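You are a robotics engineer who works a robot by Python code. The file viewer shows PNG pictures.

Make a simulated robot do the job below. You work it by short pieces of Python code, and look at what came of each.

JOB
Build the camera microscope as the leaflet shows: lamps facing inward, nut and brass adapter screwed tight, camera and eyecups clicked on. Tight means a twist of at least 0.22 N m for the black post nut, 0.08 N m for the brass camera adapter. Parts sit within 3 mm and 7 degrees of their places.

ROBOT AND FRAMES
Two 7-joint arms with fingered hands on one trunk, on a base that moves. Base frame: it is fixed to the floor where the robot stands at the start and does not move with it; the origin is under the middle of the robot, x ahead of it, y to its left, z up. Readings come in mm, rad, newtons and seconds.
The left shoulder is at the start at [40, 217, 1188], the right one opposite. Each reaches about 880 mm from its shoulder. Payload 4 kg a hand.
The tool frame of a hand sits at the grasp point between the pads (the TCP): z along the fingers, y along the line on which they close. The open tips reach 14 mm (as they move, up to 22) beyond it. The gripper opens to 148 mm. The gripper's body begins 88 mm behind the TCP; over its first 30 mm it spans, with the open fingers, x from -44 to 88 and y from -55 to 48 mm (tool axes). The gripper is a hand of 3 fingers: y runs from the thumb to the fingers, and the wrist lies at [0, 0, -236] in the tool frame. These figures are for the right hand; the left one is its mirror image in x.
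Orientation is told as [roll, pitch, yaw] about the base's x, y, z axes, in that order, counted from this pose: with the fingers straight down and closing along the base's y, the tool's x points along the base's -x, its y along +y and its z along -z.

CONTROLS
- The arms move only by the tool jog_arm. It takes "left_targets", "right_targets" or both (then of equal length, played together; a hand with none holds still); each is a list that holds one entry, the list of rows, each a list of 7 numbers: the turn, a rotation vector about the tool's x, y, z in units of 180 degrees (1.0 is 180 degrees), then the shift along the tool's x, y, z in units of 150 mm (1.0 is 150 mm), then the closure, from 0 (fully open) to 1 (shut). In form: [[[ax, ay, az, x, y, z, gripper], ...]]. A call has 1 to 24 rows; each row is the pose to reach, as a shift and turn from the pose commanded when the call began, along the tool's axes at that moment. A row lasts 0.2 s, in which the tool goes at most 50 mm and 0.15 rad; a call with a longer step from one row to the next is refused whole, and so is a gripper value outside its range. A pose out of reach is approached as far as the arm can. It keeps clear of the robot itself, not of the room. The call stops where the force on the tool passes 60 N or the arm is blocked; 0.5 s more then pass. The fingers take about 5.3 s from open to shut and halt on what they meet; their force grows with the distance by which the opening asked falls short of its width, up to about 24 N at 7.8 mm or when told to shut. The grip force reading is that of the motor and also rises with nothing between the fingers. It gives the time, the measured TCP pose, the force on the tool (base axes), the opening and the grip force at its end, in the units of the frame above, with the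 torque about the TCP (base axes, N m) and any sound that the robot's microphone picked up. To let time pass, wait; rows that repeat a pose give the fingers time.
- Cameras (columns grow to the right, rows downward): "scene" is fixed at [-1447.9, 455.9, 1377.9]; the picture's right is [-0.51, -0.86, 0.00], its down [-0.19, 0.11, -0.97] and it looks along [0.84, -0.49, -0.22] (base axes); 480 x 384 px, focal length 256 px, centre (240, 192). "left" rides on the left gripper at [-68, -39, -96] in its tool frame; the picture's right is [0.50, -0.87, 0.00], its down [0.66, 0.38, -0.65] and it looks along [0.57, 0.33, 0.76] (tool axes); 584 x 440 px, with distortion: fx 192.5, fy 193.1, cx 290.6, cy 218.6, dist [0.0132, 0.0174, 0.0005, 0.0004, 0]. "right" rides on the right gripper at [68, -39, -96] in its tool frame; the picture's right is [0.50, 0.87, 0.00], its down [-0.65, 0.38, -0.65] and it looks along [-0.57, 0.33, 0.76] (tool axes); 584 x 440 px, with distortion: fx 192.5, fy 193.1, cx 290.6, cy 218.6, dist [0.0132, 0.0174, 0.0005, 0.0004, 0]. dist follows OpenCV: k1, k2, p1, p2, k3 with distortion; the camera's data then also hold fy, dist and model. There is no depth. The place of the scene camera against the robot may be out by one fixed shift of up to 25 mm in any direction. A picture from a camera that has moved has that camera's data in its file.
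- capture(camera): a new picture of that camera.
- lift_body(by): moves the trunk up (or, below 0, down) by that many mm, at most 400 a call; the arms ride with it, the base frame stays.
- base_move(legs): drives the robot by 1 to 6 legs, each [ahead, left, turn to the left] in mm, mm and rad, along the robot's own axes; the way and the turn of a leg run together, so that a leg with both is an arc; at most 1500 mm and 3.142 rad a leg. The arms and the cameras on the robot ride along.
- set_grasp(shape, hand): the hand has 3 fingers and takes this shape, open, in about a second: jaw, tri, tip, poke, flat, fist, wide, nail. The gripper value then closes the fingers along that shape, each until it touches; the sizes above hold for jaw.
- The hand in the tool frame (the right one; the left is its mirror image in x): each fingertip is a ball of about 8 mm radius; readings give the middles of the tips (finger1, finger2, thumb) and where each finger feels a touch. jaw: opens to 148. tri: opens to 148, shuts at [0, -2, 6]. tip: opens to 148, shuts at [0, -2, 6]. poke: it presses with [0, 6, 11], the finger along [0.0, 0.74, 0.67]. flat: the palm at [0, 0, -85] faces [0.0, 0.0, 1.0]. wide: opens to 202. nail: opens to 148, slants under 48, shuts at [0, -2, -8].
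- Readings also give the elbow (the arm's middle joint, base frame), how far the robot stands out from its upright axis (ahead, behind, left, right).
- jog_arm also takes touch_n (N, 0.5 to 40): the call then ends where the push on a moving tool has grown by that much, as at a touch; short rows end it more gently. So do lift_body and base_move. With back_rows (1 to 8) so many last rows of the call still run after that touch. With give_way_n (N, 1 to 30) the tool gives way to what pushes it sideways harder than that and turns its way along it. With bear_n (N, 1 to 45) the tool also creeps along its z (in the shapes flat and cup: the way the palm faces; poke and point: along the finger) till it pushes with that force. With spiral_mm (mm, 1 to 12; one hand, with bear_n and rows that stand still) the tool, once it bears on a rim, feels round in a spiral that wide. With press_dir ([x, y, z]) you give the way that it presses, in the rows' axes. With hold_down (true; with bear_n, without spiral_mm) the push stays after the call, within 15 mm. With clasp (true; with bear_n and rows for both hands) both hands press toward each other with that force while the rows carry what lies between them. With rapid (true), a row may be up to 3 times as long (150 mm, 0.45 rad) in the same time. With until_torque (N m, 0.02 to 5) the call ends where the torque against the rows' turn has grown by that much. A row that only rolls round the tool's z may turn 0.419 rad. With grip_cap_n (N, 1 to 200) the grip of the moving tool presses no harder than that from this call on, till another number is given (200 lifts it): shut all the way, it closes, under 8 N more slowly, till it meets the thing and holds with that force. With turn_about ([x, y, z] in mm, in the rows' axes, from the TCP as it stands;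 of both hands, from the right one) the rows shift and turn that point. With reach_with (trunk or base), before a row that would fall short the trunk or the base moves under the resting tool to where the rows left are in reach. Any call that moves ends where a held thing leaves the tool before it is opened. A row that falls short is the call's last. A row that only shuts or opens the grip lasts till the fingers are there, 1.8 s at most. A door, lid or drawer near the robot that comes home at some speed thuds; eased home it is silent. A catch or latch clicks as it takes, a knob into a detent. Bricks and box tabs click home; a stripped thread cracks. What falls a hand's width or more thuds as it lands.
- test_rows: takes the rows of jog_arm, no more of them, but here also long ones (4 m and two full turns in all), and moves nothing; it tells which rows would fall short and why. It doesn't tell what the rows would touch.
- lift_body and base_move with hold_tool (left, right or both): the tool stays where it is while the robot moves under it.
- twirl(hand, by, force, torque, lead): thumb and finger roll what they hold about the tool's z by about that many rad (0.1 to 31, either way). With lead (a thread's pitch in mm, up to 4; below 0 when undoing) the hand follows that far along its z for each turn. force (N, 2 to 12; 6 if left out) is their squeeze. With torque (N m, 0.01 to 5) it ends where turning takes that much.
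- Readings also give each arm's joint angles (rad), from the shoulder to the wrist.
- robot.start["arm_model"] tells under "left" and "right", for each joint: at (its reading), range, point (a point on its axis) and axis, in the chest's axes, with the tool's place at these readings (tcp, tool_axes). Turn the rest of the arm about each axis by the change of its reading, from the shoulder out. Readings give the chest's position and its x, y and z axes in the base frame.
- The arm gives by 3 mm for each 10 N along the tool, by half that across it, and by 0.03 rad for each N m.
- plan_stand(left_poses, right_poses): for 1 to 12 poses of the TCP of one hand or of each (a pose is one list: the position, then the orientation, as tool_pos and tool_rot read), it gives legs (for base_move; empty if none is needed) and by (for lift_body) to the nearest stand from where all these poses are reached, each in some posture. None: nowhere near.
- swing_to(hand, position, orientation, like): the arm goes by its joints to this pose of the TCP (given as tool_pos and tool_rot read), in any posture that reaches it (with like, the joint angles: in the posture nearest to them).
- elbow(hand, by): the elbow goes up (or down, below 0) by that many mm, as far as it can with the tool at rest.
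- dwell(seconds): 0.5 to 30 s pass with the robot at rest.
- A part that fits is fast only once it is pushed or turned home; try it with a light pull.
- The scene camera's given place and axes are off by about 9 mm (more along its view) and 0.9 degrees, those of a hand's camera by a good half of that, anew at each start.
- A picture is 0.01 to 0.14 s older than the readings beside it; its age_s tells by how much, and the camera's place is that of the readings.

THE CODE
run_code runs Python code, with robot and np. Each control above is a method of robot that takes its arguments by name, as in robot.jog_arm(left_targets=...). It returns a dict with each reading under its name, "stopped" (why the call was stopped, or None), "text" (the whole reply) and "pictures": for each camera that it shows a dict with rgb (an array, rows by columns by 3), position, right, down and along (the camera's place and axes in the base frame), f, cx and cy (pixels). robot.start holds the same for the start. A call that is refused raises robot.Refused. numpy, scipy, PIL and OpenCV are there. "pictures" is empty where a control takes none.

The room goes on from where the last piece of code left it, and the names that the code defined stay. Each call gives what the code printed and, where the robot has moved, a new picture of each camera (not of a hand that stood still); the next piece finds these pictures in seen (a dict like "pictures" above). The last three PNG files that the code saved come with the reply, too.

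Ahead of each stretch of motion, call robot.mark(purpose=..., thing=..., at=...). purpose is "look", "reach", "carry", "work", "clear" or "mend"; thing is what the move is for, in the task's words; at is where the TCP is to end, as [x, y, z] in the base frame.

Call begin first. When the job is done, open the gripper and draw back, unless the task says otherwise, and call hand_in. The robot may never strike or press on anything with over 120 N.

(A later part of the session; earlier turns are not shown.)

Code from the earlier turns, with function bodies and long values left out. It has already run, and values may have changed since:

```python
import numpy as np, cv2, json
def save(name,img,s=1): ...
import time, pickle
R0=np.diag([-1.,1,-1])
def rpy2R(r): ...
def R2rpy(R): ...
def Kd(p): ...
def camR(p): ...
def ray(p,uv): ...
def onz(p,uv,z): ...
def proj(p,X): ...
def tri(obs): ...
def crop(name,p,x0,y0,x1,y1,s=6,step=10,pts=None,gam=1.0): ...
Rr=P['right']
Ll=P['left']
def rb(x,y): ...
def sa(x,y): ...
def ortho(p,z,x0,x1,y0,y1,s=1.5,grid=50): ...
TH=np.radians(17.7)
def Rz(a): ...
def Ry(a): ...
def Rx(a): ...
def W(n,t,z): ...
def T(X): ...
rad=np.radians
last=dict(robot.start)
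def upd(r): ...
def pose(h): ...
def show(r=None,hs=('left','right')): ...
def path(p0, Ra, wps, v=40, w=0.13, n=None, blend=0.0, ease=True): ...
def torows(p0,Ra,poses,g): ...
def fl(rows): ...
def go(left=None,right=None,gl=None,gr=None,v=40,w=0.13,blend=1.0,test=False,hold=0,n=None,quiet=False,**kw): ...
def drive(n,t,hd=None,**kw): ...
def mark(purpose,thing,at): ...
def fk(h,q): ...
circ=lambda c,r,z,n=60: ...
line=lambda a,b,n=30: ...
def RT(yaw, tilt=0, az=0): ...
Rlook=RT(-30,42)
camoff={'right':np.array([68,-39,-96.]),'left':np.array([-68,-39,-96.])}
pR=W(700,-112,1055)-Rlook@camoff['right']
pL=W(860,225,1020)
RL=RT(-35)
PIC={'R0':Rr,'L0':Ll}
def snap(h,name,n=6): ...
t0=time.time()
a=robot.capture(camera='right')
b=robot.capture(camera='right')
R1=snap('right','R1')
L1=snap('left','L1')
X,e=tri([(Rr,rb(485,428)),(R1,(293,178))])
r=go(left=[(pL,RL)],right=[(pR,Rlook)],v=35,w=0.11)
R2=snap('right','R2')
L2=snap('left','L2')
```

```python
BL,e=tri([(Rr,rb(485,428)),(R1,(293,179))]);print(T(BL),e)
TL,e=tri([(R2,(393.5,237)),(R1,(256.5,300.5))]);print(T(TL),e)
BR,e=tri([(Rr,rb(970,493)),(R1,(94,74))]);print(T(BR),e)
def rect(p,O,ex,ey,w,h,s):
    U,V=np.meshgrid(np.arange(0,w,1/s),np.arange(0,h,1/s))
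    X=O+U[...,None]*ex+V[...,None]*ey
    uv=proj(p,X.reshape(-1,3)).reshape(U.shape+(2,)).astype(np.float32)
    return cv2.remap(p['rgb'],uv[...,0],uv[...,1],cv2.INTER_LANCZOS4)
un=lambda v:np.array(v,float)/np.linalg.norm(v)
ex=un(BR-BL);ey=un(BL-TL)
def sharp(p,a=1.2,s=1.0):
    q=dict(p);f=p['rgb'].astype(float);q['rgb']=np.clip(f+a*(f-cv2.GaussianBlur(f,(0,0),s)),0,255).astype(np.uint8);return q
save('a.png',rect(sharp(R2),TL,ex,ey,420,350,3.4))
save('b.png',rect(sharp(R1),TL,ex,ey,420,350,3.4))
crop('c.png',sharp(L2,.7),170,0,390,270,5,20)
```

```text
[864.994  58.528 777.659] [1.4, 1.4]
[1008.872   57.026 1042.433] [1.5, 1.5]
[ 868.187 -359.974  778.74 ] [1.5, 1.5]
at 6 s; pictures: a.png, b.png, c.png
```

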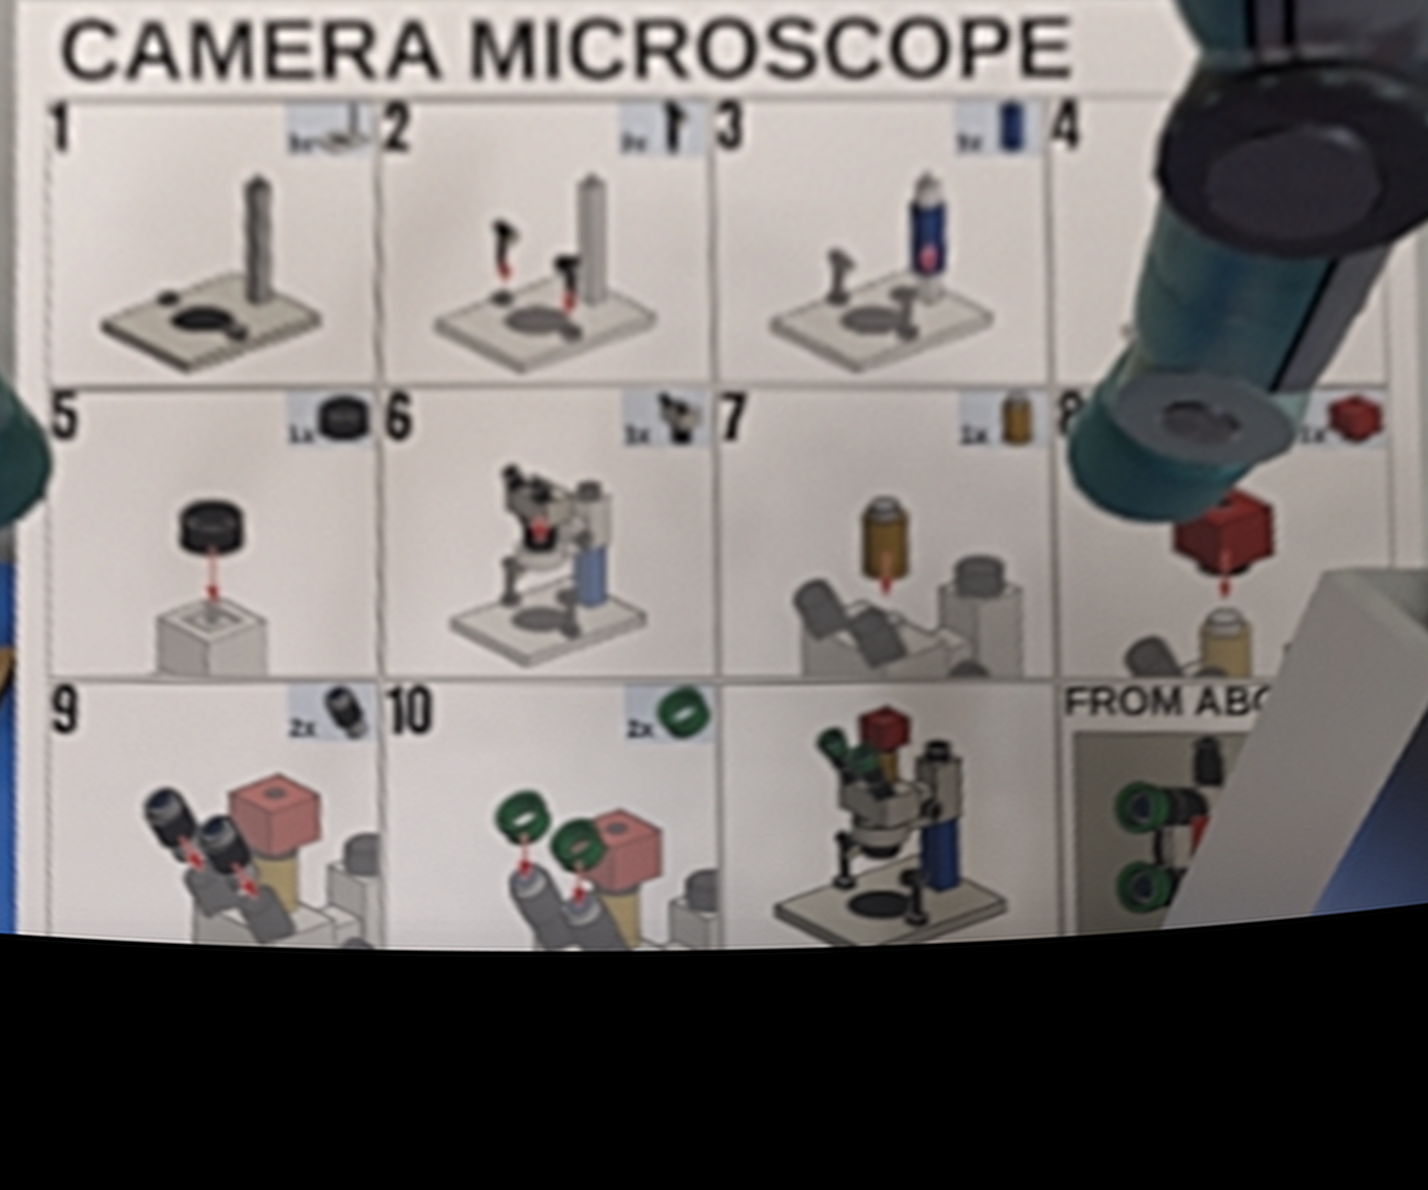

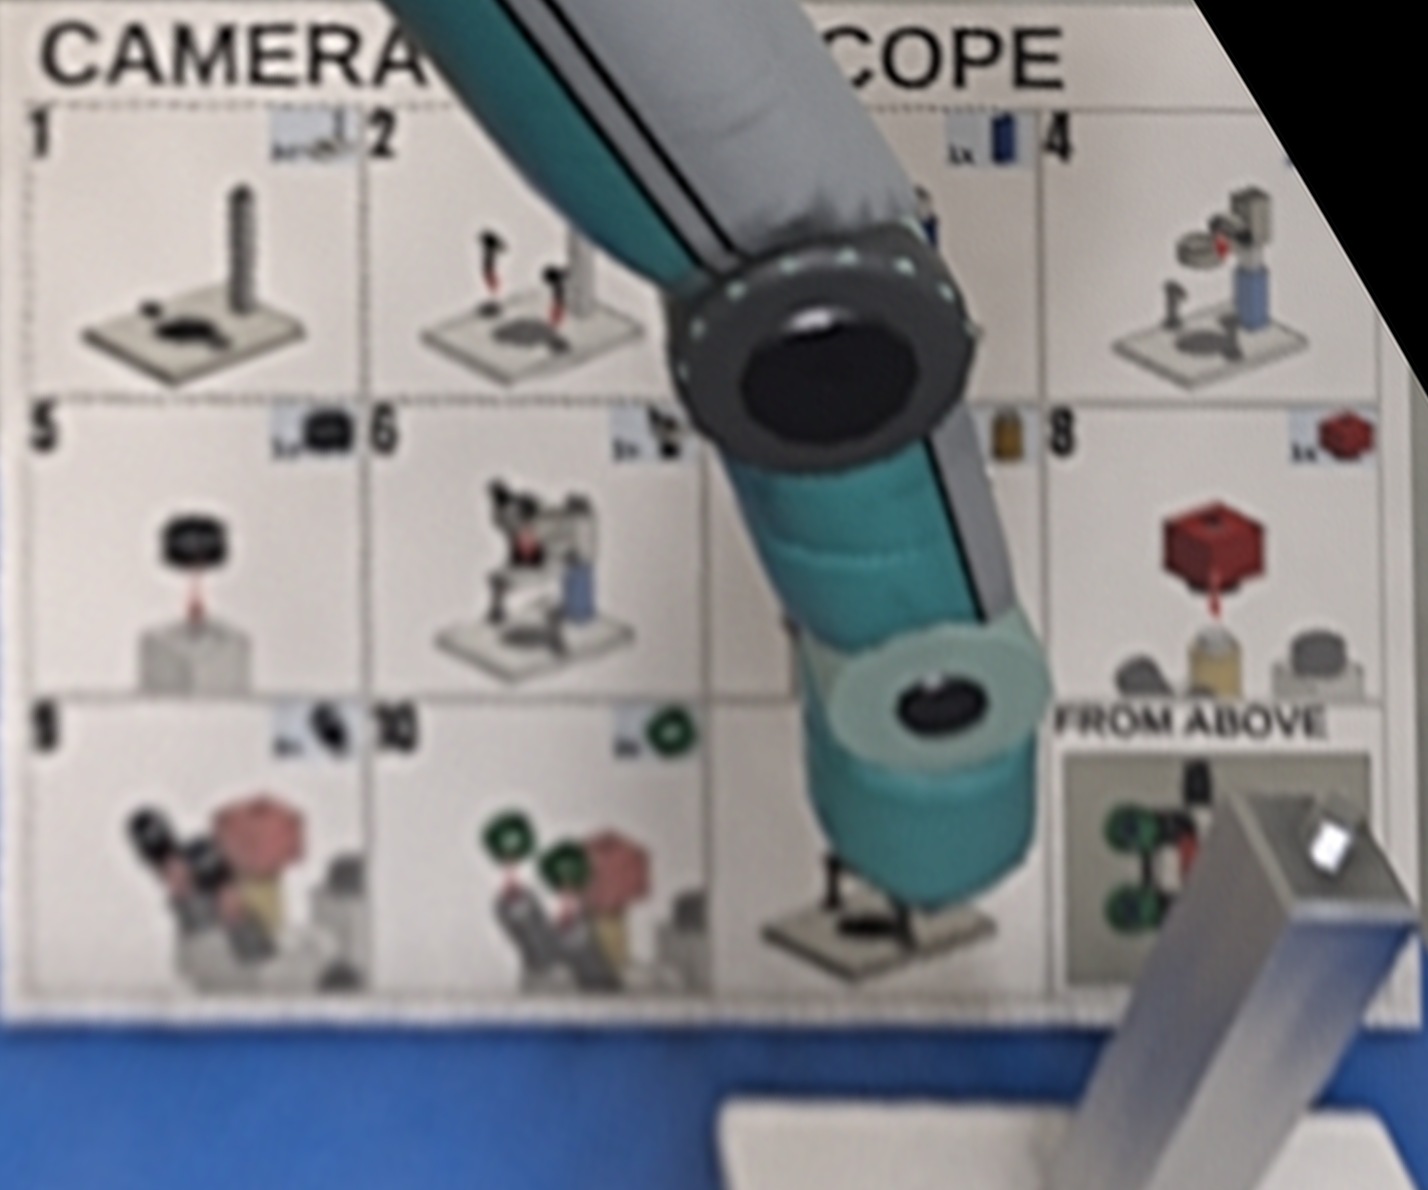

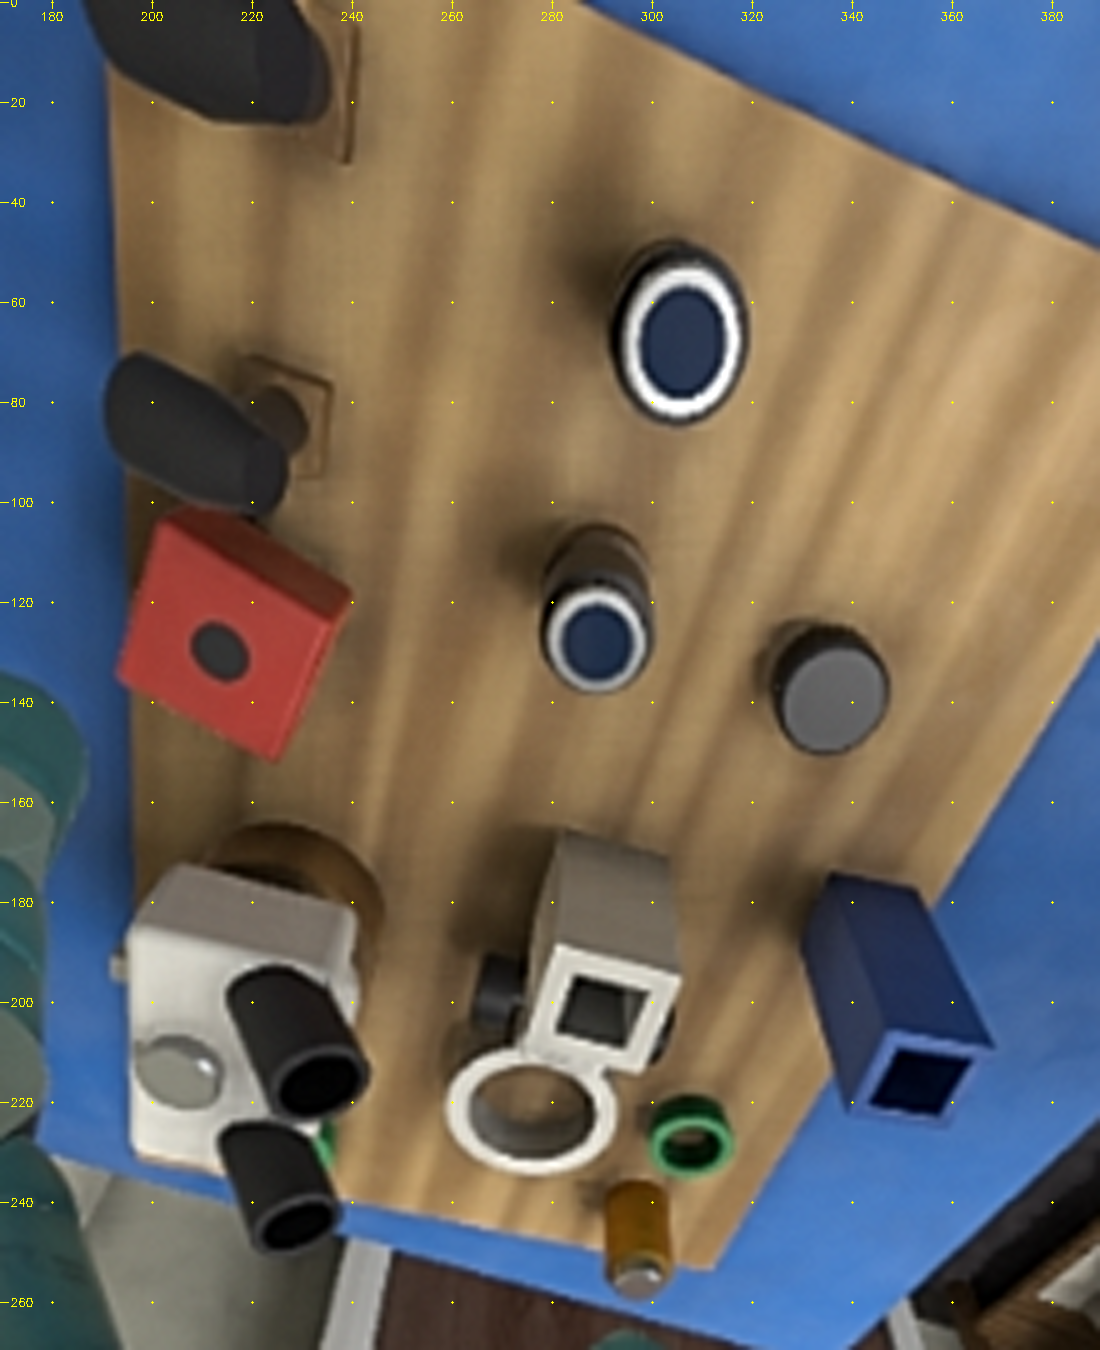

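```python
crop('a.png',sharp(R2,.7),420,0,584,140,8,10,gam=.55)
crop('b.png',sharp(R2,.7),10,0,260,170,5,10,gam=.7)
save('c.png',np.hstack([crop(None,L2,115,120,205,240,5,10,gam=.6),crop(None,L2,260,250,330,370,5,10,gam=.6),crop(None,L2,400,120,500,240,5,10,gam=.6)]))
print(last['left_joint angles'],last['right_joint angles'],last['chest position'],last['left_elbow'],last['right_elbow'])
```

```text
[1.6, 0.602, -1.377, 1.285, -2.407, 2.234, -2.304] [1.635, 0.489, -1.532, 2.103, -2.859, 1.99, 3.018] [271.5, 54.2, 1186.0] [484.0, 540.7, 1203.9] [735.2, -174.5, 1211.4]
at 6 s; pictures: a.png, b.png, c.png
```

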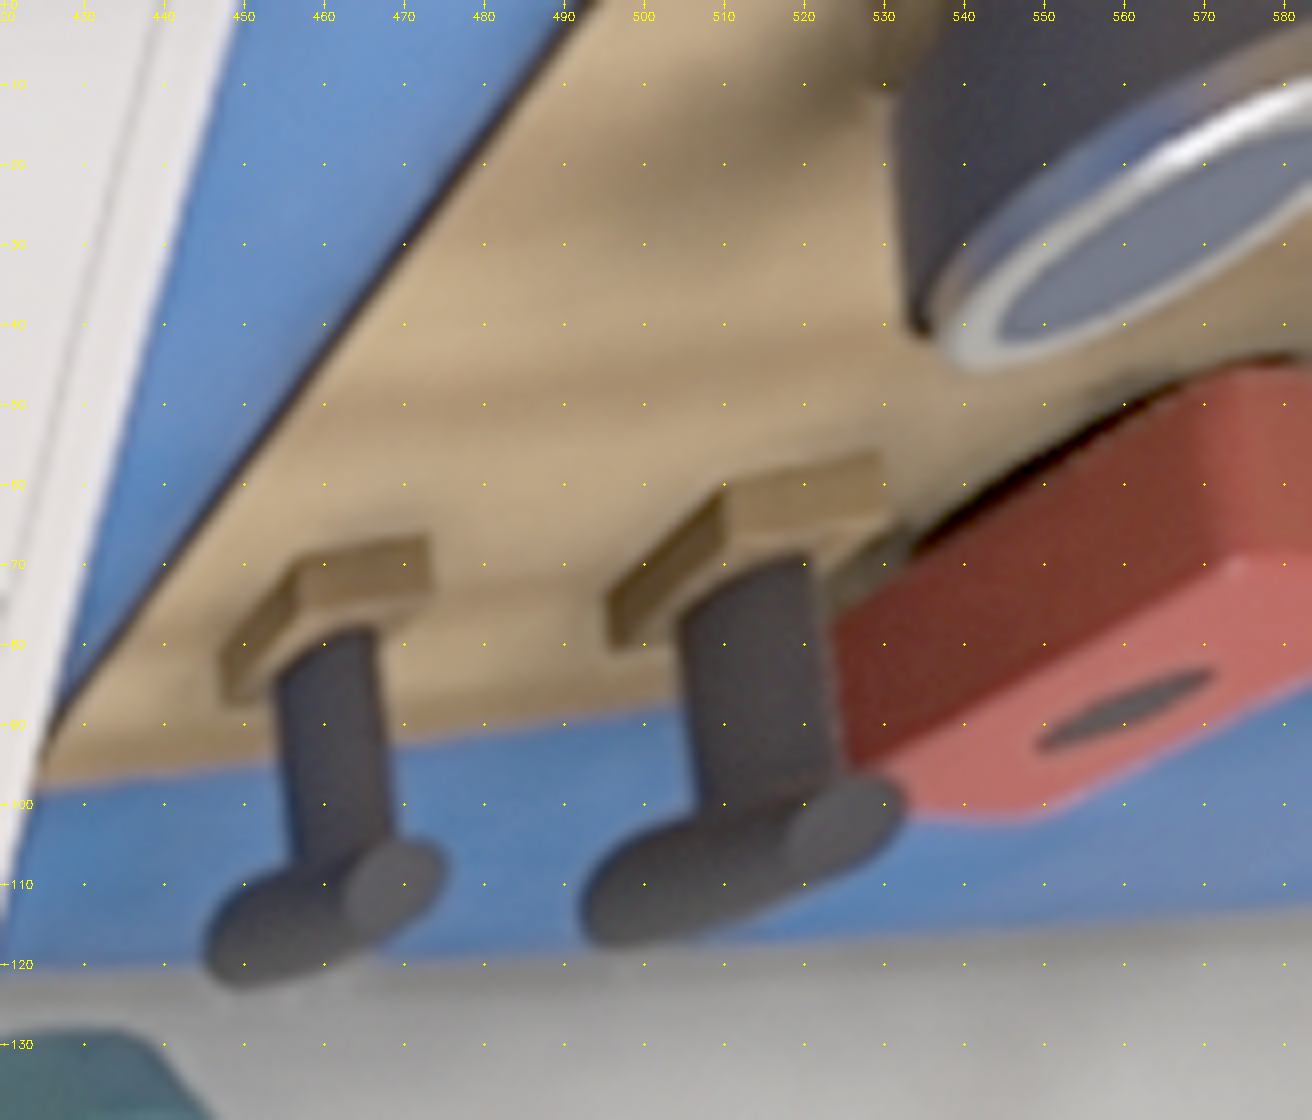

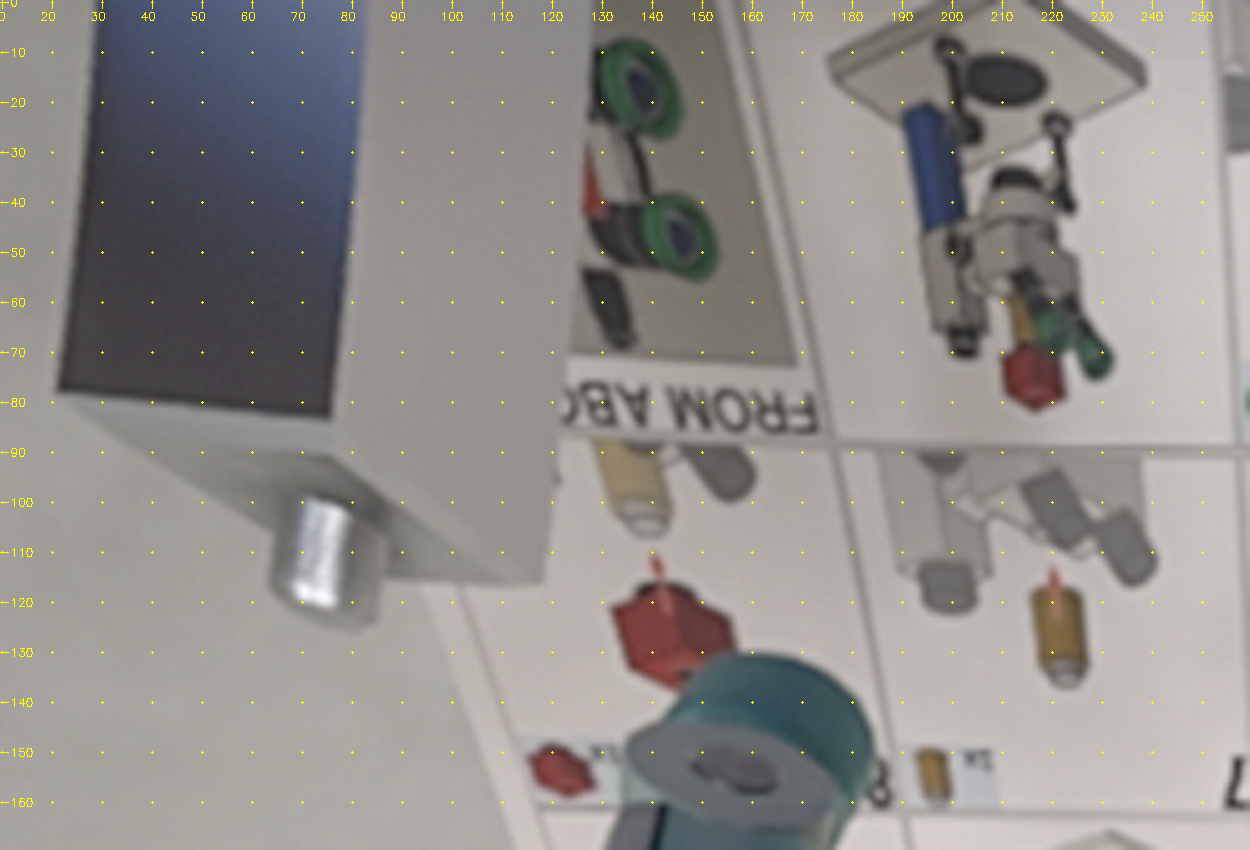

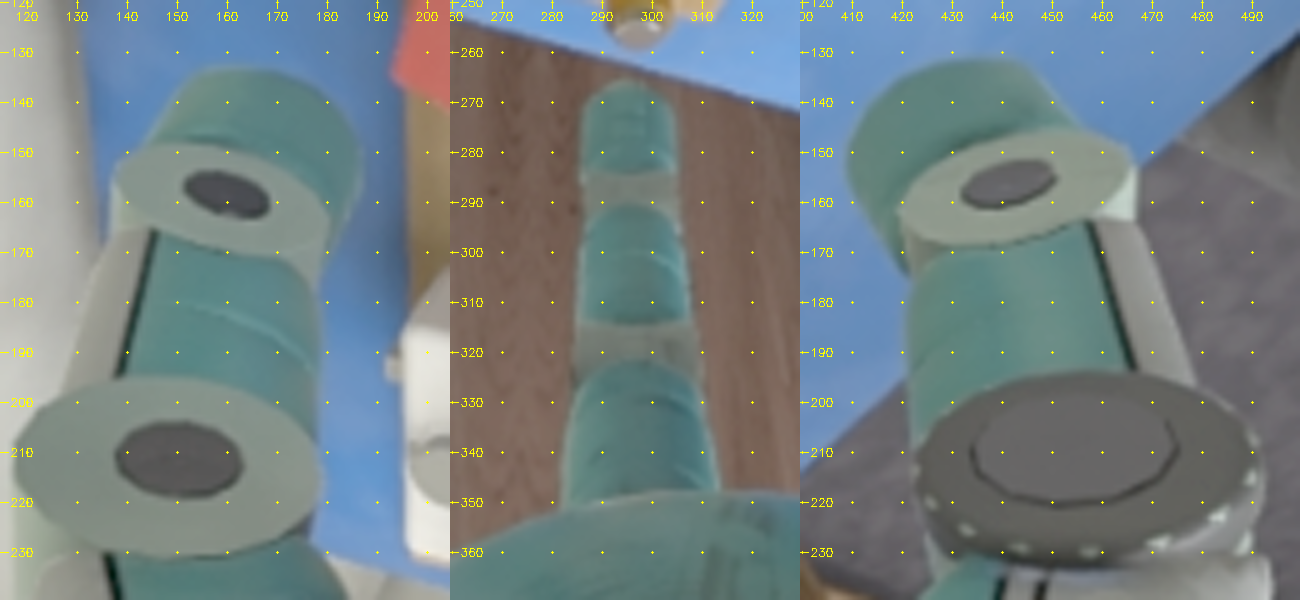

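```python
def tr(nm,*obs):
    X,e=tri(obs);print(nm,T(X).round(1),e);return T(X)
l2=lambda x,y:(L2,(170+x/5-.5,y/5-.5))
r1=lambda x,y:(R1,(280+x/7-.5,130+y/7-.5))
r2=lambda x,y:(R2,(420+x/8-.5,y/8-.5))
tr('board NR',(L2,(427,66)),r1(415,60))
tr('board NL',l2(715,1270),(L1,(239,156)))
tr('board FR',r1(68,692),r2(0,798))
tr('nut top',l2(830,698),r1(580,405))
tr('ep1 top',l2(683,342),r1(318,578))
tr('ep2 top',l2(597,642),r1(465,632))
tr('cam top',l2(220,652),r1(410,797),r2(1125,710))
tr('cam c1',l2(160,522),r1(337,795))
tr('cam c2',l2(335,622),r1(410,748))
tr('cam c3',l2(275,762),r1(486,795))
tr('cam c4',l2(115,675),r1(408,846))
tr('arm c1',l2(555,948),r1(680,712))
tr('arm c2',l2(681,973),r1(762,633))
tr('arm c4',l2(520,1045),r1(772,742))
tr('blue c1',l2(885,1032),r1(888,527))
tr('tube1',l2(320,1083),r1(703,920))
tr('tube2',l2(297,1222),r1(828,962))
tr('head c1',l2(128,928),r1(552,940))
tr('cup1',l2(692,1142),(L1,(258,88)))
tr('brass',l2(638,1278),(L1,(218.5,121)),(Ll,(75,124)))
tr('lampB hold c',l2(333,385),r2(890,515))
for nm,o,z in[('cup2',r1(842,832),803),('ring',l2(532,1110),835),('port',l2(178,1075),900),('headholder',l2(285,825),790)]: print(nm,T(onz(*o,z)))
crop('a.png',sharp(L1,.7),160,0,420,170,5,10,gam=.7)
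crop('b.png',sharp(R1,.7),70,0,270,140,6,10,gam=.7)
```

```text
board NR [721.4  94.  787.2] [1.5, 1.5]
board NL [662.5 505.5 782.4] [0.3, 0.3]
board FR [1027.5  136.5  779.9] [5.9, 5.9]
nut top [783.7 217.7 803.2] [0.9, 0.9]
ep1 top [871.1 158.7 846.1] [1.2, 1.2]
ep2 top [863.3 221.2 847.7] [1.6, 1.6]
cam top [957.2 270.5 834.2] [3.9, 2.2, 6.0]
cam c1 [974.5 248.7 829.5] [0.5, 0.5]
cam c2 [927.  248.3 841. ] [1.0, 1.0]
cam c3 [932.8 292.8 841.8] [0.3, 0.3]
cam c4 [978.  288.7 838.6] [0.3, 0.3]
arm c1 [841.4 298.6 869.8] [1.4, 1.4]
arm c2 [800.8 294.3 867. ] [0.5, 0.5]
arm c4 [836.3 339.9 868.3] [0.0, 0.0]
blue c1 [742.7 275.8 885.4] [0.6, 0.6]
tube1 [891.9 340.8 913.7] [0.0, 0.0]
tube2 [884.5 398.1 915.8] [0.3, 0.3]
head c1 [952. 331. 889.] [0.2, 0.2]
cup1 [728.  412.8 798.1] [0.4, 0.4]
brass [726.2 475.5 831.9] [1.6, 0.4, 1.3]
lampB hold c [941.8 206.  814.9] [1.8, 1.8]
cup2 [895.518 491.019 803.   ]
ring [812.359 393.19  835.   ]
port [929.905 367.774 900.   ]
headholder [931.783 341.115 790.   ]
at 6 s; pictures: a.png, b.png
```

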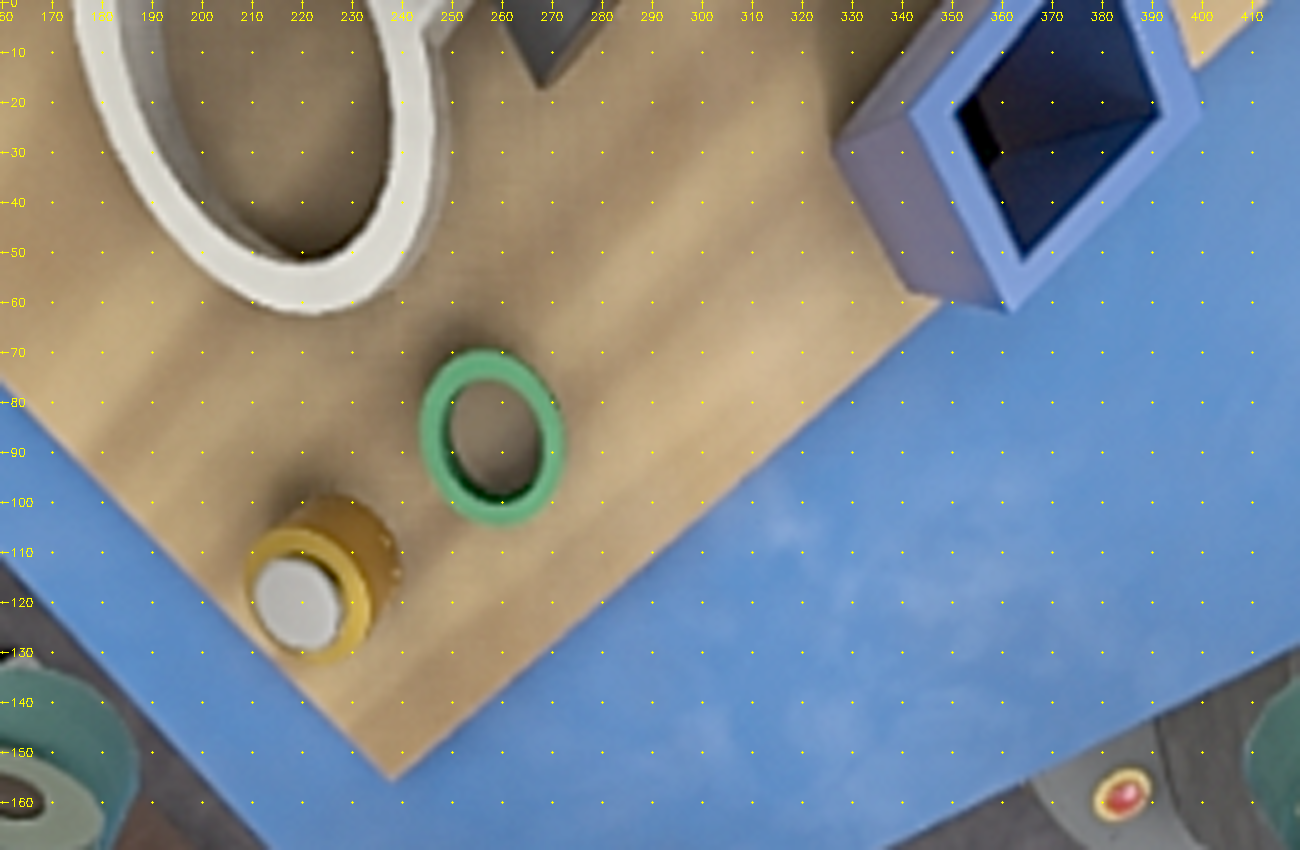

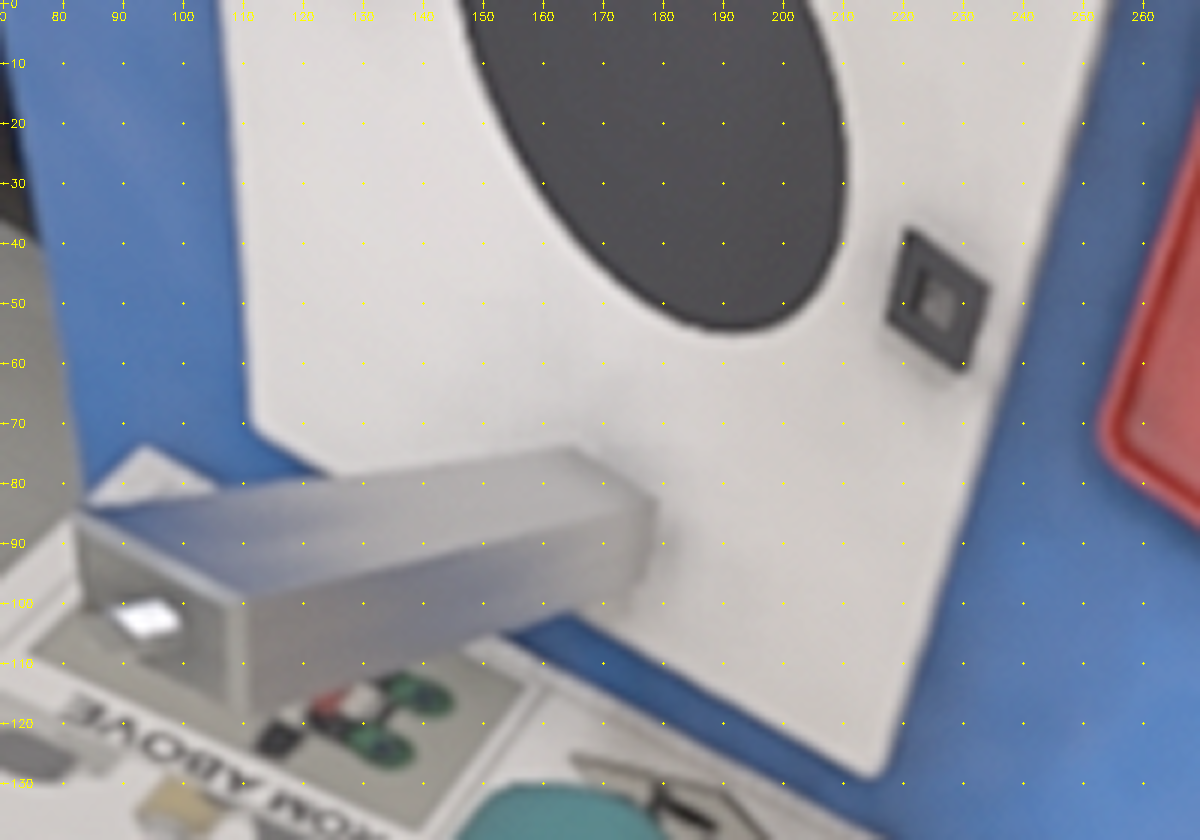

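```python
src=r'''
from scipy.ndimage import map_coordinates
class Par(dict):
    used=None
    def __getitem__(s,k):
        if s.used is not None: s.used.add(k)
        return dict.__getitem__(s,k)
if 'PAR' not in globals():
    PAR=Par();PRI={};SIG={};SHAPE={};PARENT={};VIEW={}
def par(k,v,s):
    PAR[k]=float(v);PRI[k]=float(v);SIG[k]=s
def pars(pre,s=3,**kw):
    for k,v in kw.items():
        if isinstance(v,tuple): par(pre+'.'+k,*v)
        else: par(pre+'.'+k,v,s)
def rv2R(v):
    return cv2.Rodrigues(np.array(v,float))[0]
def Rz(a): c,s=np.cos(a),np.sin(a); return np.array([[c,-s,0],[s,c,0],[0,0,1.]])
def Ry(a): c,s=np.cos(a),np.sin(a); return np.array([[c,0,s],[0,1.,0],[-s,0,c]])
def Rx(a): c,s=np.cos(a),np.sin(a); return np.array([[1.,0,0],[0,c,-s],[0,s,c]])
def defpose(nm,x,y,z,yaw=0,parent=None,s=(10,10,10,5,0,0),rx=0,ry=0):
    for k,v,sg in zip(('x','y','z','yaw','rx','ry'),(x,y,z,yaw,rx,ry),s): par(nm+':'+k,v,sg)
    PARENT[nm]=parent
def corr(v,h):
    # correction (R,t) from read poses of hand h to the model's frame, for view v
    p=T(v['last'][h+'_tool_pos']);k=v['key'][h];st=v['stand']
    R=rv2R([rad(PAR[k+'r%d'%i]) for i in range(3)]);t=p-R@p+[PAR[k+'t%d'%i] for i in range(3)]
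    b=T([*v['last']['robot x, y, heading'][:2],0]);Rs=Rz(rad(PAR[st+'a']));ts=b-Rs@b+[PAR[st+'x'],PAR[st+'y'],0]
    return Rs@R,Rs@t+ts
def toolT(v,h):
    R,t=corr(v,h);return R@Rz(-TH)@rpy2R(v['last'][h+'_tool_rot']),R@T(v['last'][h+'_tool_pos'])+t
def camT(v):
    h=v['hand'];R,t=corr(v,h);Rc=v['RcT']
    return R@Rc@rv2R([rad(PAR[h+'cam.r%d'%i]) for i in range(3)]),R@(v['pcT']+Rc@[PAR[h+'cam.t%d'%i] for i in range(3)])+t
def getpose(nm,v=None):
    if nm in('left','right'):
        if v is None: return np.eye(3),np.zeros(3)
        R,t=toolT(v,nm);return R@R0,t      # hand frame with z up
    if nm=='boardz': return np.eye(3),np.array([0,0,PAR['board:z']])
    if nm is None: return np.eye(3),np.zeros(3)
    R=rv2R([rad(PAR[nm+':rx']),rad(PAR[nm+':ry']),0])@Rz(rad(PAR[nm+':yaw']));t=np.array([PAR[nm+':'+k] for k in'xyz'])
    Rp,tp=getpose(PARENT[nm],v);return Rp@R,Rp@t+tp
def projc(v,Rc,pc,X):
    c=(X-pc)@Rc;d=v['dist'];z=np.maximum(c[:,2],1e-3)
    x=c[:,0]/z;y=c[:,1]/z;r2=np.minimum(x*x+y*y,20);k=1+d[0]*r2+d[1]*r2*r2
    return np.stack([v['f']*(x*k+2*d[2]*x*y+d[3]*(r2+2*x*x))+v['cx'],v['fy']*(y*k+d[2]*(r2+2*y*y)+2*d[3]*x*y)+v['cy']],1)
def basis(a):
    a=np.array(a,float);a=a/np.linalg.norm(a);e=np.array([0,1.,0]) if abs(a[1])<.8 else np.array([1.,0,0])
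    u=e-a*(e@a);u/=np.linalg.norm(u);return a,u,np.array([a[1]*u[2]-a[2]*u[1],a[2]*u[0]-a[0]*u[2],a[0]*u[1]-a[1]*u[0]])
_S=np.linspace(.08,.92,16)[:,None];_SL=np.linspace(.01,.99,70)[:,None];_A=np.linspace(0,2*np.pi,48,endpoint=False)[:,None]
def _line(a,b,S=_S):
    a=np.array(a,float);d=np.array(b,float)-a;return a+S*d,np.tile(d/(np.linalg.norm(d)+1e-9),(len(S),1))
def _circ(c,ax,r):
    a,u,w=basis(ax);return np.array(c)+r*(np.cos(_A)*u+np.sin(_A)*w),-np.sin(_A)*u+np.cos(_A)*w
def _rect(x0,x1,y0,y1,z):
    c=[(x0,y0,z),(x1,y0,z),(x1,y1,z),(x0,y1,z)];S=_SL if x1-x0>120 else _S
    return [_line(c[i],c[(i+1)%4],S) for i in range(4)]
def edges(prims,cam):
    E=[]
    for q in prims:
        k=q[0]
        if k=='line': E.append(_line(q[1],q[2]))
        elif k=='long': E.append(_line(q[1],q[2],_SL))
        elif k=='circ': E.append(_circ(*q[1:]))
        elif k=='rect': E+=_rect(*q[1:])
        elif k in('box','boxt'):
            x0,x1,y0,y1,z0,z1=q[1:];E+=_rect(x0,x1,y0,y1,z1)
            if k=='box':E+=_rect(x0,x1,y0,y1,z0)
            E+=[_line((x,y,z0),(x,y,z1)) for x in(x0,x1) for y in(y0,y1)]
        elif k in('cyl','cylt','cyls'):
            c,ax,r,l0,l1=q[1:];a,u,w=basis(ax);c=np.array(c,float)
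            if k=='cyl':E.append(_circ(c+a*l0,a,r))
            if k!='cyls':E.append(_circ(c+a*l1,a,r))
            d=cam-c;du,dw=d@u,d@w;ph=np.arctan2(dw,du);al=np.arccos(min(r/np.hypot(du,dw),1))
            for s in(1,-1):
                o=c+r*(np.cos(ph+s*al)*u+np.sin(ph+s*al)*w);E.append(_line(o+a*l0,o+a*l1))
        elif k=='sph':
            c=np.array(q[1],float);d=cam-c;D=np.linalg.norm(d);r=q[2]
            E.append(_circ(c+d*r*r/D/D,d,r*np.sqrt(1-r*r/D/D)))
    return np.vstack([e[0] for e in E]),np.vstack([e[1] for e in E]),np.concatenate([np.full(len(e[0]),i) for i,e in enumerate(E)])
def blocked(prims,X,cam,eps=.15):
    D=cam-X;out=np.zeros(len(X),bool)
    with np.errstate(all='ignore'):
      for q in prims:
        if q[0] in('box','boxt','obox'):
            lo=np.array(q[1::2])+eps;hi=np.array(q[2::2])-eps
            t0=(lo-X)/D;t1=(hi-X)/D;a=np.minimum(t0,t1).max(1);b=np.maximum(t0,t1).min(1)
            out|=(b>a)&(b>0)&(a<1)
        elif q[0] in('cyl','cylt','cyls','ocyl'):
            c,ax,r,l0,l1=q[1:];a,u,w=basis(ax);B=np.stack([u,w,a],1);x=(X-c)@B;d=D@B
            A=d[:,0]**2+d[:,1]**2;b=x[:,0]*d[:,0]+x[:,1]*d[:,1];C=x[:,0]**2+x[:,1]**2-(r-eps)**2
            ds=b*b-A*C;sq=np.sqrt(np.maximum(ds,0));t0=(l0+eps-x[:,2])/d[:,2];t1=(l1-eps-x[:,2])/d[:,2]
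            lo=np.maximum((-b-sq)/A,np.minimum(t0,t1));hi=np.minimum((-b+sq)/A,np.maximum(t0,t1))
            out|=(ds>0)&(hi>lo)&(hi>0)&(lo<1)
    return out
def handprims(v,h):
    pr=[('ocyl',(0,0,0),(0,0,1),50,86,400)]
    for tp in np.array(v['last'][h+'_fingertips'])@R0:
        r=np.hypot(*tp[:2]);u=np.r_[tp[:2]/r,0];b=u*34+[0,0,90]
        L=np.linalg.norm(tp-b);bul=np.sqrt(max(56**2-L*L/4,0));d=(tp-b)/L;nn=u-d*(u@d);nn/=np.linalg.norm(nn)
        k=(b+tp)/2+nn*bul*.85
        for a_,b_,rr in((b,k,15),(k,tp,11.5)):
            l=np.linalg.norm(b_-a_);pr.append(('ocyl',a_,b_-a_,rr,-5,l+8))
    return pr
def addview(nm,inst):
    v=PIC[nm];L=v.setdefault('last',robot.start);v.setdefault('hand','left' if nm[0]=='L' else 'right')
    u,_,w=np.linalg.svd(Rz(-TH)@camR(v));v['RcT']=u@w;v['pcT']=T(v['position'])
    b=np.array(L['robot x, y, heading']);st=None
    for o in VIEW.values():
        if np.linalg.norm((np.array(o['last']['robot x, y, heading'])-b)*[1,1,500])<8 and abs(o['last']['t']-L['t'])<1e9: st=o['stand']
    if st is None:
        st='st'+nm+'.';s=STS if VIEW else 0
        par(st+'x',0,s);par(st+'y',0,s);par(st+'a',0,s*.08)
    v['stand']=st;v['key']={}
    for h in('left','right'):
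        k='%s%s.'%(h[0],L[h+'_tool_pos']);v['key'][h]=k
        if k+'t0' not in PAR:
            for i in range(3): par(k+'t%d'%i,0,.3);par(k+'r%d'%i,0,.08)
    v['inst']=list(inst);v['f32']=v['rgb'].astype(np.float32);v['M']={};v['name']=nm;v.setdefault('mask',[]);v.setdefault('pts',[]);VIEW[nm]=v;return v
def instedges(v,ins,Rc,pc):
    R,t=getpose(ins[1],v);X,D,I=edges(SHAPE[ins[0]](),R.T@(pc-t));return X@R.T+t,D@R.T,I
def visible(v,ins):
    Rc,pc=camT(v);X,D,I=instedges(v,ins,Rc,pc);uv=projc(v,Rc,pc,X)
    ok=((X-pc)@Rc[:,2]>10)&(uv[:,0]>2)&(uv[:,0]<581)&(uv[:,1]>2)&(uv[:,1]<437)
    if ok.any():
      for o in v['inst']:
        R,t=getpose(o[1],v);ok&=~blocked(SHAPE[o[0]](),(X-t)@R,R.T@(pc-t))
      for h in('left','right'):
        R,t=getpose(h,v);ok&=~blocked(handprims(v,h),(X-t)@R,R.T@(pc-t))
    for m in v['mask']:
        ok&=np.array([cv2.pointPolygonTest(np.array(m,np.float32),(float(a),float(b)),False)<0 for a,b in uv])
    tg=projc(v,Rc,pc,X+D*.1)-uv;tg/=np.linalg.norm(tg,axis=1)[:,None]+1e-12
    return uv,tg,ok,I
def match(v,ins,rng,thr=3.):
    uv,tg,ok,I=visible(v,ins);idx=np.nonzero(ok)[0]
    if len(idx)<3: v['M'].pop(ins,None);return
    d1=np.linalg.norm(np.diff(uv,axis=0),axis=1);d1[np.diff(I)!=0]=1e9;sp=np.minimum(np.r_[d1,1e9],np.r_[1e9,d1])[idx]
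    uv=uv[idx];tg=tg[idx];I=I[idx];n=tg[:,::-1]*[1,-1];s=np.arange(-rng-1,rng+1.01,.25)
    prof=0
    for o in(-1,0,1):
        q=(uv[:,None]+s[None,:,None]*n[:,None]+o*.8*tg[:,None]).astype(np.float32)
        prof=prof+cv2.remap(v['f32'],q[...,0],q[...,1],cv2.INTER_CUBIC,borderMode=cv2.BORDER_REPLICATE)/3
    g=np.linalg.norm(prof[:,4:]-prof[:,:-4],axis=2)/1.73;s=s[2:-2]
    pk=np.zeros_like(g,bool);pk[:,1:-1]=(g[:,1:-1]>=g[:,:-2])&(g[:,1:-1]>g[:,2:])
    sc=np.sqrt(g)*pk*np.exp(-.5*(s/(rng*.7))**2);j=sc.argmax(1);r=np.arange(len(j));good=(sc[r,j]>0)&(g[r,j]>thr)
    j=np.clip(j,1,len(s)-2);a,b,c=g[r,j-1],g[r,j],g[r,j+1];d=s[j]+.25*np.clip(.5*(a-c)/(a-2*b+c-1e-9),-1,1)
    # edges that run close beside another model edge are ambiguous
    dd=uv[:,None]-uv[None];dn=np.abs((dd*n[:,None]).sum(2));dt=np.abs((dd*tg[:,None]).sum(2))
    amb=((dn<2.)&(dt<np.maximum(sp[None]*.6,1))&(I[:,None]!=I[None])&(np.abs(tg@tg.T)>.9)).any(1)
    w=np.sqrt(np.minimum(sp/4,1))*np.minimum(b/15,1)/.35*np.where(amb,.25,1)
    v['M'][ins]=(idx[good],(uv+d[:,None]*n)[good],n[good],w[good])
def resid(v,ins):
    Rc,pc=camT(v)
    if ins[0]=='pt':
        _,ps,f,uv,w=ins;R,t=getpose(ps,v);return (projc(v,Rc,pc,(R@np.array(f() if callable(f) else f,float)+t)[None])[0]-uv),np.full(2,w)
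    idx,q,n,w=v['M'][ins];X,_,_=instedges(v,ins,Rc,pc)
    return ((projc(v,Rc,pc,X[idx])-q)*n).sum(1),w
COV={}
def solve(views,free=None,it=2,c=.6,only=None):
    for _ in range(it):
        blocks=[];keys={}
        for nm in views:
            v=VIEW[nm]
            for ins in list(v['M'])+v['pts']:
                if only and ins[1] not in only: continue
                PAR.used=set();r,w=resid(v,ins);used=PAR.used;PAR.used=None
                ks=[k for k in used if SIG[k]>0 and(free is None or free(k))]
                if not ks or not len(r): continue
                J=np.zeros((len(r),len(ks)))
                for i,k in enumerate(ks):
                    x=PAR[k];PAR[k]=x+.01;J[:,i]=(resid(v,ins)[0]-r)/.01;PAR[k]=x;keys.setdefault(k,len(keys))
                if ins[0]!='pt': w=w/np.sqrt(1+(r/c)**2)
                blocks.append((ks,J*w[:,None],r*w))
        K=list(keys);H=np.diag([1/SIG[k]**2 for k in K]);g=np.array([(PAR[k]-PRI[k])/SIG[k]**2 for k in K])
        for ks,J,r in blocks:
            ix=[keys[k] for k in ks];H[np.ix_(ix,ix)]+=J.T@J;g[ix]+=J.T@r
        if not K: return
        C=np.linalg.inv(H);d=-C@g
        for i,k in enumerate(K): PAR[k]=PAR[k]+d[i];COV[k]=C[i,i]**.5
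def fit(views,rngs=(3,2,1.5),free=None,only=None,thr=3.):
    for rng in rngs:
        for nm in views:
            for ins in VIEW[nm]['inst']:
                if (only is None or ins[1] in only) and ins[1] not in VIEW[nm].get('skip',()): match(VIEW[nm],ins,rng,thr)
        solve(views,free,c=max(.4,rng*.25),only=only)
def stats(views):
    for nm in views:
        v=VIEW[nm];o=[]
        for ins in v['M']:
            r,w=resid(v,ins)
            if len(r)>5:o.append('%s %.2f'%(ins[1],np.sum(np.abs(r)*w*w)/np.sum(w*w)))
        k=v['key'][v['hand']]
        print(nm,np.round([PAR[k+a+str(i)] for a in'tr' for i in range(3)],2),', '.join(o))
def pp(*pre):
    for p in pre: print(p,' '.join('%s=%.2f(%.2f)'%(k[len(p):],PAR[k],COV.get(k,0)) for k in PAR if k.startswith(p) and SIG[k]>0))
def over(name,nm,box=None,s=None,around=None,R_=50,gam=.7,draw=True,size=1000,step=None):
    v=VIEW[nm]
    if around is not None:
        Rc,pc=camT(v);uv=projc(v,Rc,pc,np.array(around,float)+R_*np.vstack([np.eye(3),-np.eye(3)]))
        box=[int(max(uv[:,0].min(),0)),int(max(uv[:,1].min(),0)),int(min(uv[:,0].max(),584)),int(min(uv[:,1].max(),440))]
    x0,y0,x1,y1=box or(0,0,584,440);s=s or max(1,int(size/max(x1-x0,y1-y0)))
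    im=crop(None,v,x0,y0,x1,y1,s,step or(10 if s>=5 else 20 if s>2 else 50),gam=gam)
    if draw:
      for ins in v['inst']:
        uv,tg,ok,I=visible(v,ins)
        for a,b in uv[ok]: cv2.circle(im,(int((a-x0+.5)*s),int((b-y0+.5)*s)),1 if s>3 else 0,(255,0,255),-1)
    if name: save(name,im)
    return im
def side(name,*ims):
    h=max(i.shape[0] for i in ims);save(name,np.hstack([np.pad(i,((0,h-i.shape[0]),(0,4),(0,0))) for i in ims]))
def rayT(nm,uv):
    v=VIEW[nm];Rc,pc=camT(v);K,d=Kd(v);n=cv2.undistortPointsIter(np.array([[uv]],float),K,d,None,None,(3,100,1e-9))[0,0]
    return pc,un(Rc@[n[0],n[1],1.])
def onzT(nm,uv,z):
    o,d=rayT(nm,uv);return o+d*(z-o[2])/d[2]
def triT(*obs):
    A=np.zeros((3,3));b=np.zeros(3);rs=[]
    for nm,uv in obs:
        o,v=rayT(nm,uv);M=np.eye(3)-np.outer(v,v);A+=M;b+=M@o;rs.append((o,M))
    X=np.linalg.solve(A,b); return X,[round(float(np.linalg.norm(M@(X-o))),1) for o,M in rs]
def look(name,nm,at,R_=60,size=700,gam=.7,draw=True,up=(0,0,1),sh=.7):
    # upright, undistorted close-up around a point
    v=VIEW[nm];Rc,pc=camT(v);d=np.array(at,float)-pc;D=np.linalg.norm(d);z=d/D;x=un(np.cross(z,up));y=np.cross(z,x);f=size/2*D/R_
    U,V=np.meshgrid(np.arange(size)-size/2,np.arange(size)-size/2)
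    X=pc+(U.reshape(-1,1)*x+V.reshape(-1,1)*y+f*z);uv=projc(v,Rc,pc,X).reshape(size,size,2).astype(np.float32)
    im=cv2.remap(sharp(v,sh)['rgb'],uv[...,0],uv[...,1],cv2.INTER_CUBIC);im=(255*(im/255.)**gam).astype(np.uint8)
    if draw:
      for ins in v['inst']:
        _,_,ok,I=visible(v,ins);c=(instedges(v,ins,Rc,pc)[0][ok]-pc)@np.stack([x,y,z],1)
        for a,b,e in c:
            if e>1 and abs(a/e*f)<size and abs(b/e*f)<size: cv2.circle(im,(int(round(a/e*f+size/2)),int(round(b/e*f+size/2))),1,(255,0,255),-1)
    cv2.putText(im,nm,(5,15),0,.5,(255,255,0),1)
    if name: save(name,im)
    return im
'''
open('vis.py','w').write(src);STS=1.5;exec(src)
Z=(0,0,1);O=(0,0,0)
defpose('table',546,100,776,0,s=(10,0,10,2,0,0));pars('table',10,y0=-465,y1=458,d=535)
SHAPE['table']=lambda:[('long',(PAR['table.d'],PAR['table.y0'],0),(PAR['table.d'],PAR['table.y1'],0)),('long',(0,PAR['table.y0'],0),(0,PAR['table.y1'],0))]+[('long',(0,PAR[k],0),(PAR['table.d'],PAR[k],0)) for k in('table.y0','table.y1')]
defpose('board',721.4,94,783,8.1);pars('board',10,d=300,w=416)
SHAPE['board']=lambda:[('rect',0,PAR['board.d'],0,PAR['board.w'],0)]
defpose('leaf',863,57,779,0.3,ry=-61.5,s=(10,10,10,2,0,3));pars('leaf',10,w=417,h=300)
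SHAPE['leaf']=lambda:[('long',(PAR['leaf.h'],0,0),(PAR['leaf.h'],-PAR['leaf.w'],0)),('long',O,(PAR['leaf.h'],0,0)),('long',(0,-PAR['leaf.w'],0),(PAR['leaf.h'],-PAR['leaf.w'],0)),('obox',0,300,-415,-1,-3,-1)]
for nm in('R1','L1','R0','L0','R2','L2'): addview(nm,[('table','table'),('board','board'),('leaf','leaf')])
for nm,uv,z in[('L2',(178,231),776),('L2',(115,10),776),('R1',(372,276),776),('R1',(75,30),776),('R1',(215.5,129),791),('R1',(111,70),791),('R0',rb(665,715),791),('R0',rb(953,772),791),('R0',rb(815,610),791),('R1',(226,50),803),('R0',rb(712,582),803),('R0',rb(923,618),803)]: print(nm,uv,onzT(nm,uv,z))
print(triT(('R1',(82,85)),('R2',(21,78))),triT(('R1',(110,99)),('R2',(76,83))),triT(('R1',(111,119)),('R2',(118,116))))
```

```text
Traceback (most recent call last):
  File "code13", line 246, in <module>
    for nm,uv,z in[('L2',(178,231),776),('L2',(115,10),776),('R1',(372,276),776),('R1',(75,30),776),('R1',(215.5,129),791),('R1',(111,70),791),('R0',rb(665,715),791),('R0',rb(953,772),791),('R0',rb(815,610),791),('R1',(226,50),803),('R0',rb(712,582),803),('R0',rb(923,618),803)]: print(nm,uv,onzT(nm,uv,z))
                                                                                                                                                                                                                                                                                                    ~~~~^^^^^^^^^
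KeyError: 'leftcam.r0'
at 6 s; pictures: none, as the robot has not moved
```

```python
for h in('left','right'):
    for i in range(3): par(h+'cam.t%d'%i,0,3);par(h+'cam.r%d'%i,0,.4)
for nm,uv,z in[('L2',(178,231),776),('L2',(115,10),776),('R1',(372,276),776),('R1',(75,30),776),('R1',(215.5,129),791),('R1',(111,70),791),('R0',rb(665,715),791),('R0',rb(953,772),791),('R0',rb(815,610),791),('R1',(226,50),803),('R0',rb(712,582),803),('R0',rb(923,618),803)]: print(nm,uv,onzT(nm,uv,z))
print(triT(('R1',(82,85)),('R2',(21,78))),triT(('R1',(110,99)),('R2',(76,83))),triT(('R1',(111,119)),('R2',(118,116))))
side('a.png',over(None,'R0',s=2),over(None,'R1',s=2))
```

```text
L2 (178, 231) [1002.088  573.099  776.   ]
L2 (115, 10) [1087.458  215.487  776.   ]
R1 (372, 276) [1085.983  571.278  776.   ]
R1 (75, 30) [ 817.814 -376.247  776.   ]
R1 (215.5, 129) [ 840.029 -146.947  791.   ]
R1 (111, 70) [ 839.291 -326.307  791.   ]
R0 (273.25, 180.75) [ 603.432 -147.437  791.   ]
R0 (201.25, 166.5) [ 602.581 -322.839  791.   ]
R0 (235.75, 207.0) [ 708.938 -238.138  791.   ]
R1 (226, 50) [ 706.49  -162.744  803.   ]
R0 (261.5, 214.0) [ 708.751 -163.755  803.   ]
R0 (208.75, 205.0) [ 707.889 -307.814  803.   ]
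(array([ 787.499, -238.917,  981.402]), [0.9, 0.9]) (array([ 787.   , -216.821,  981.487]), [1.1, 1.1]) (array([ 808.313, -216.465,  982.376]), [0.7, 0.7])
at 6 s; pictures: none, as the robot has not moved
```

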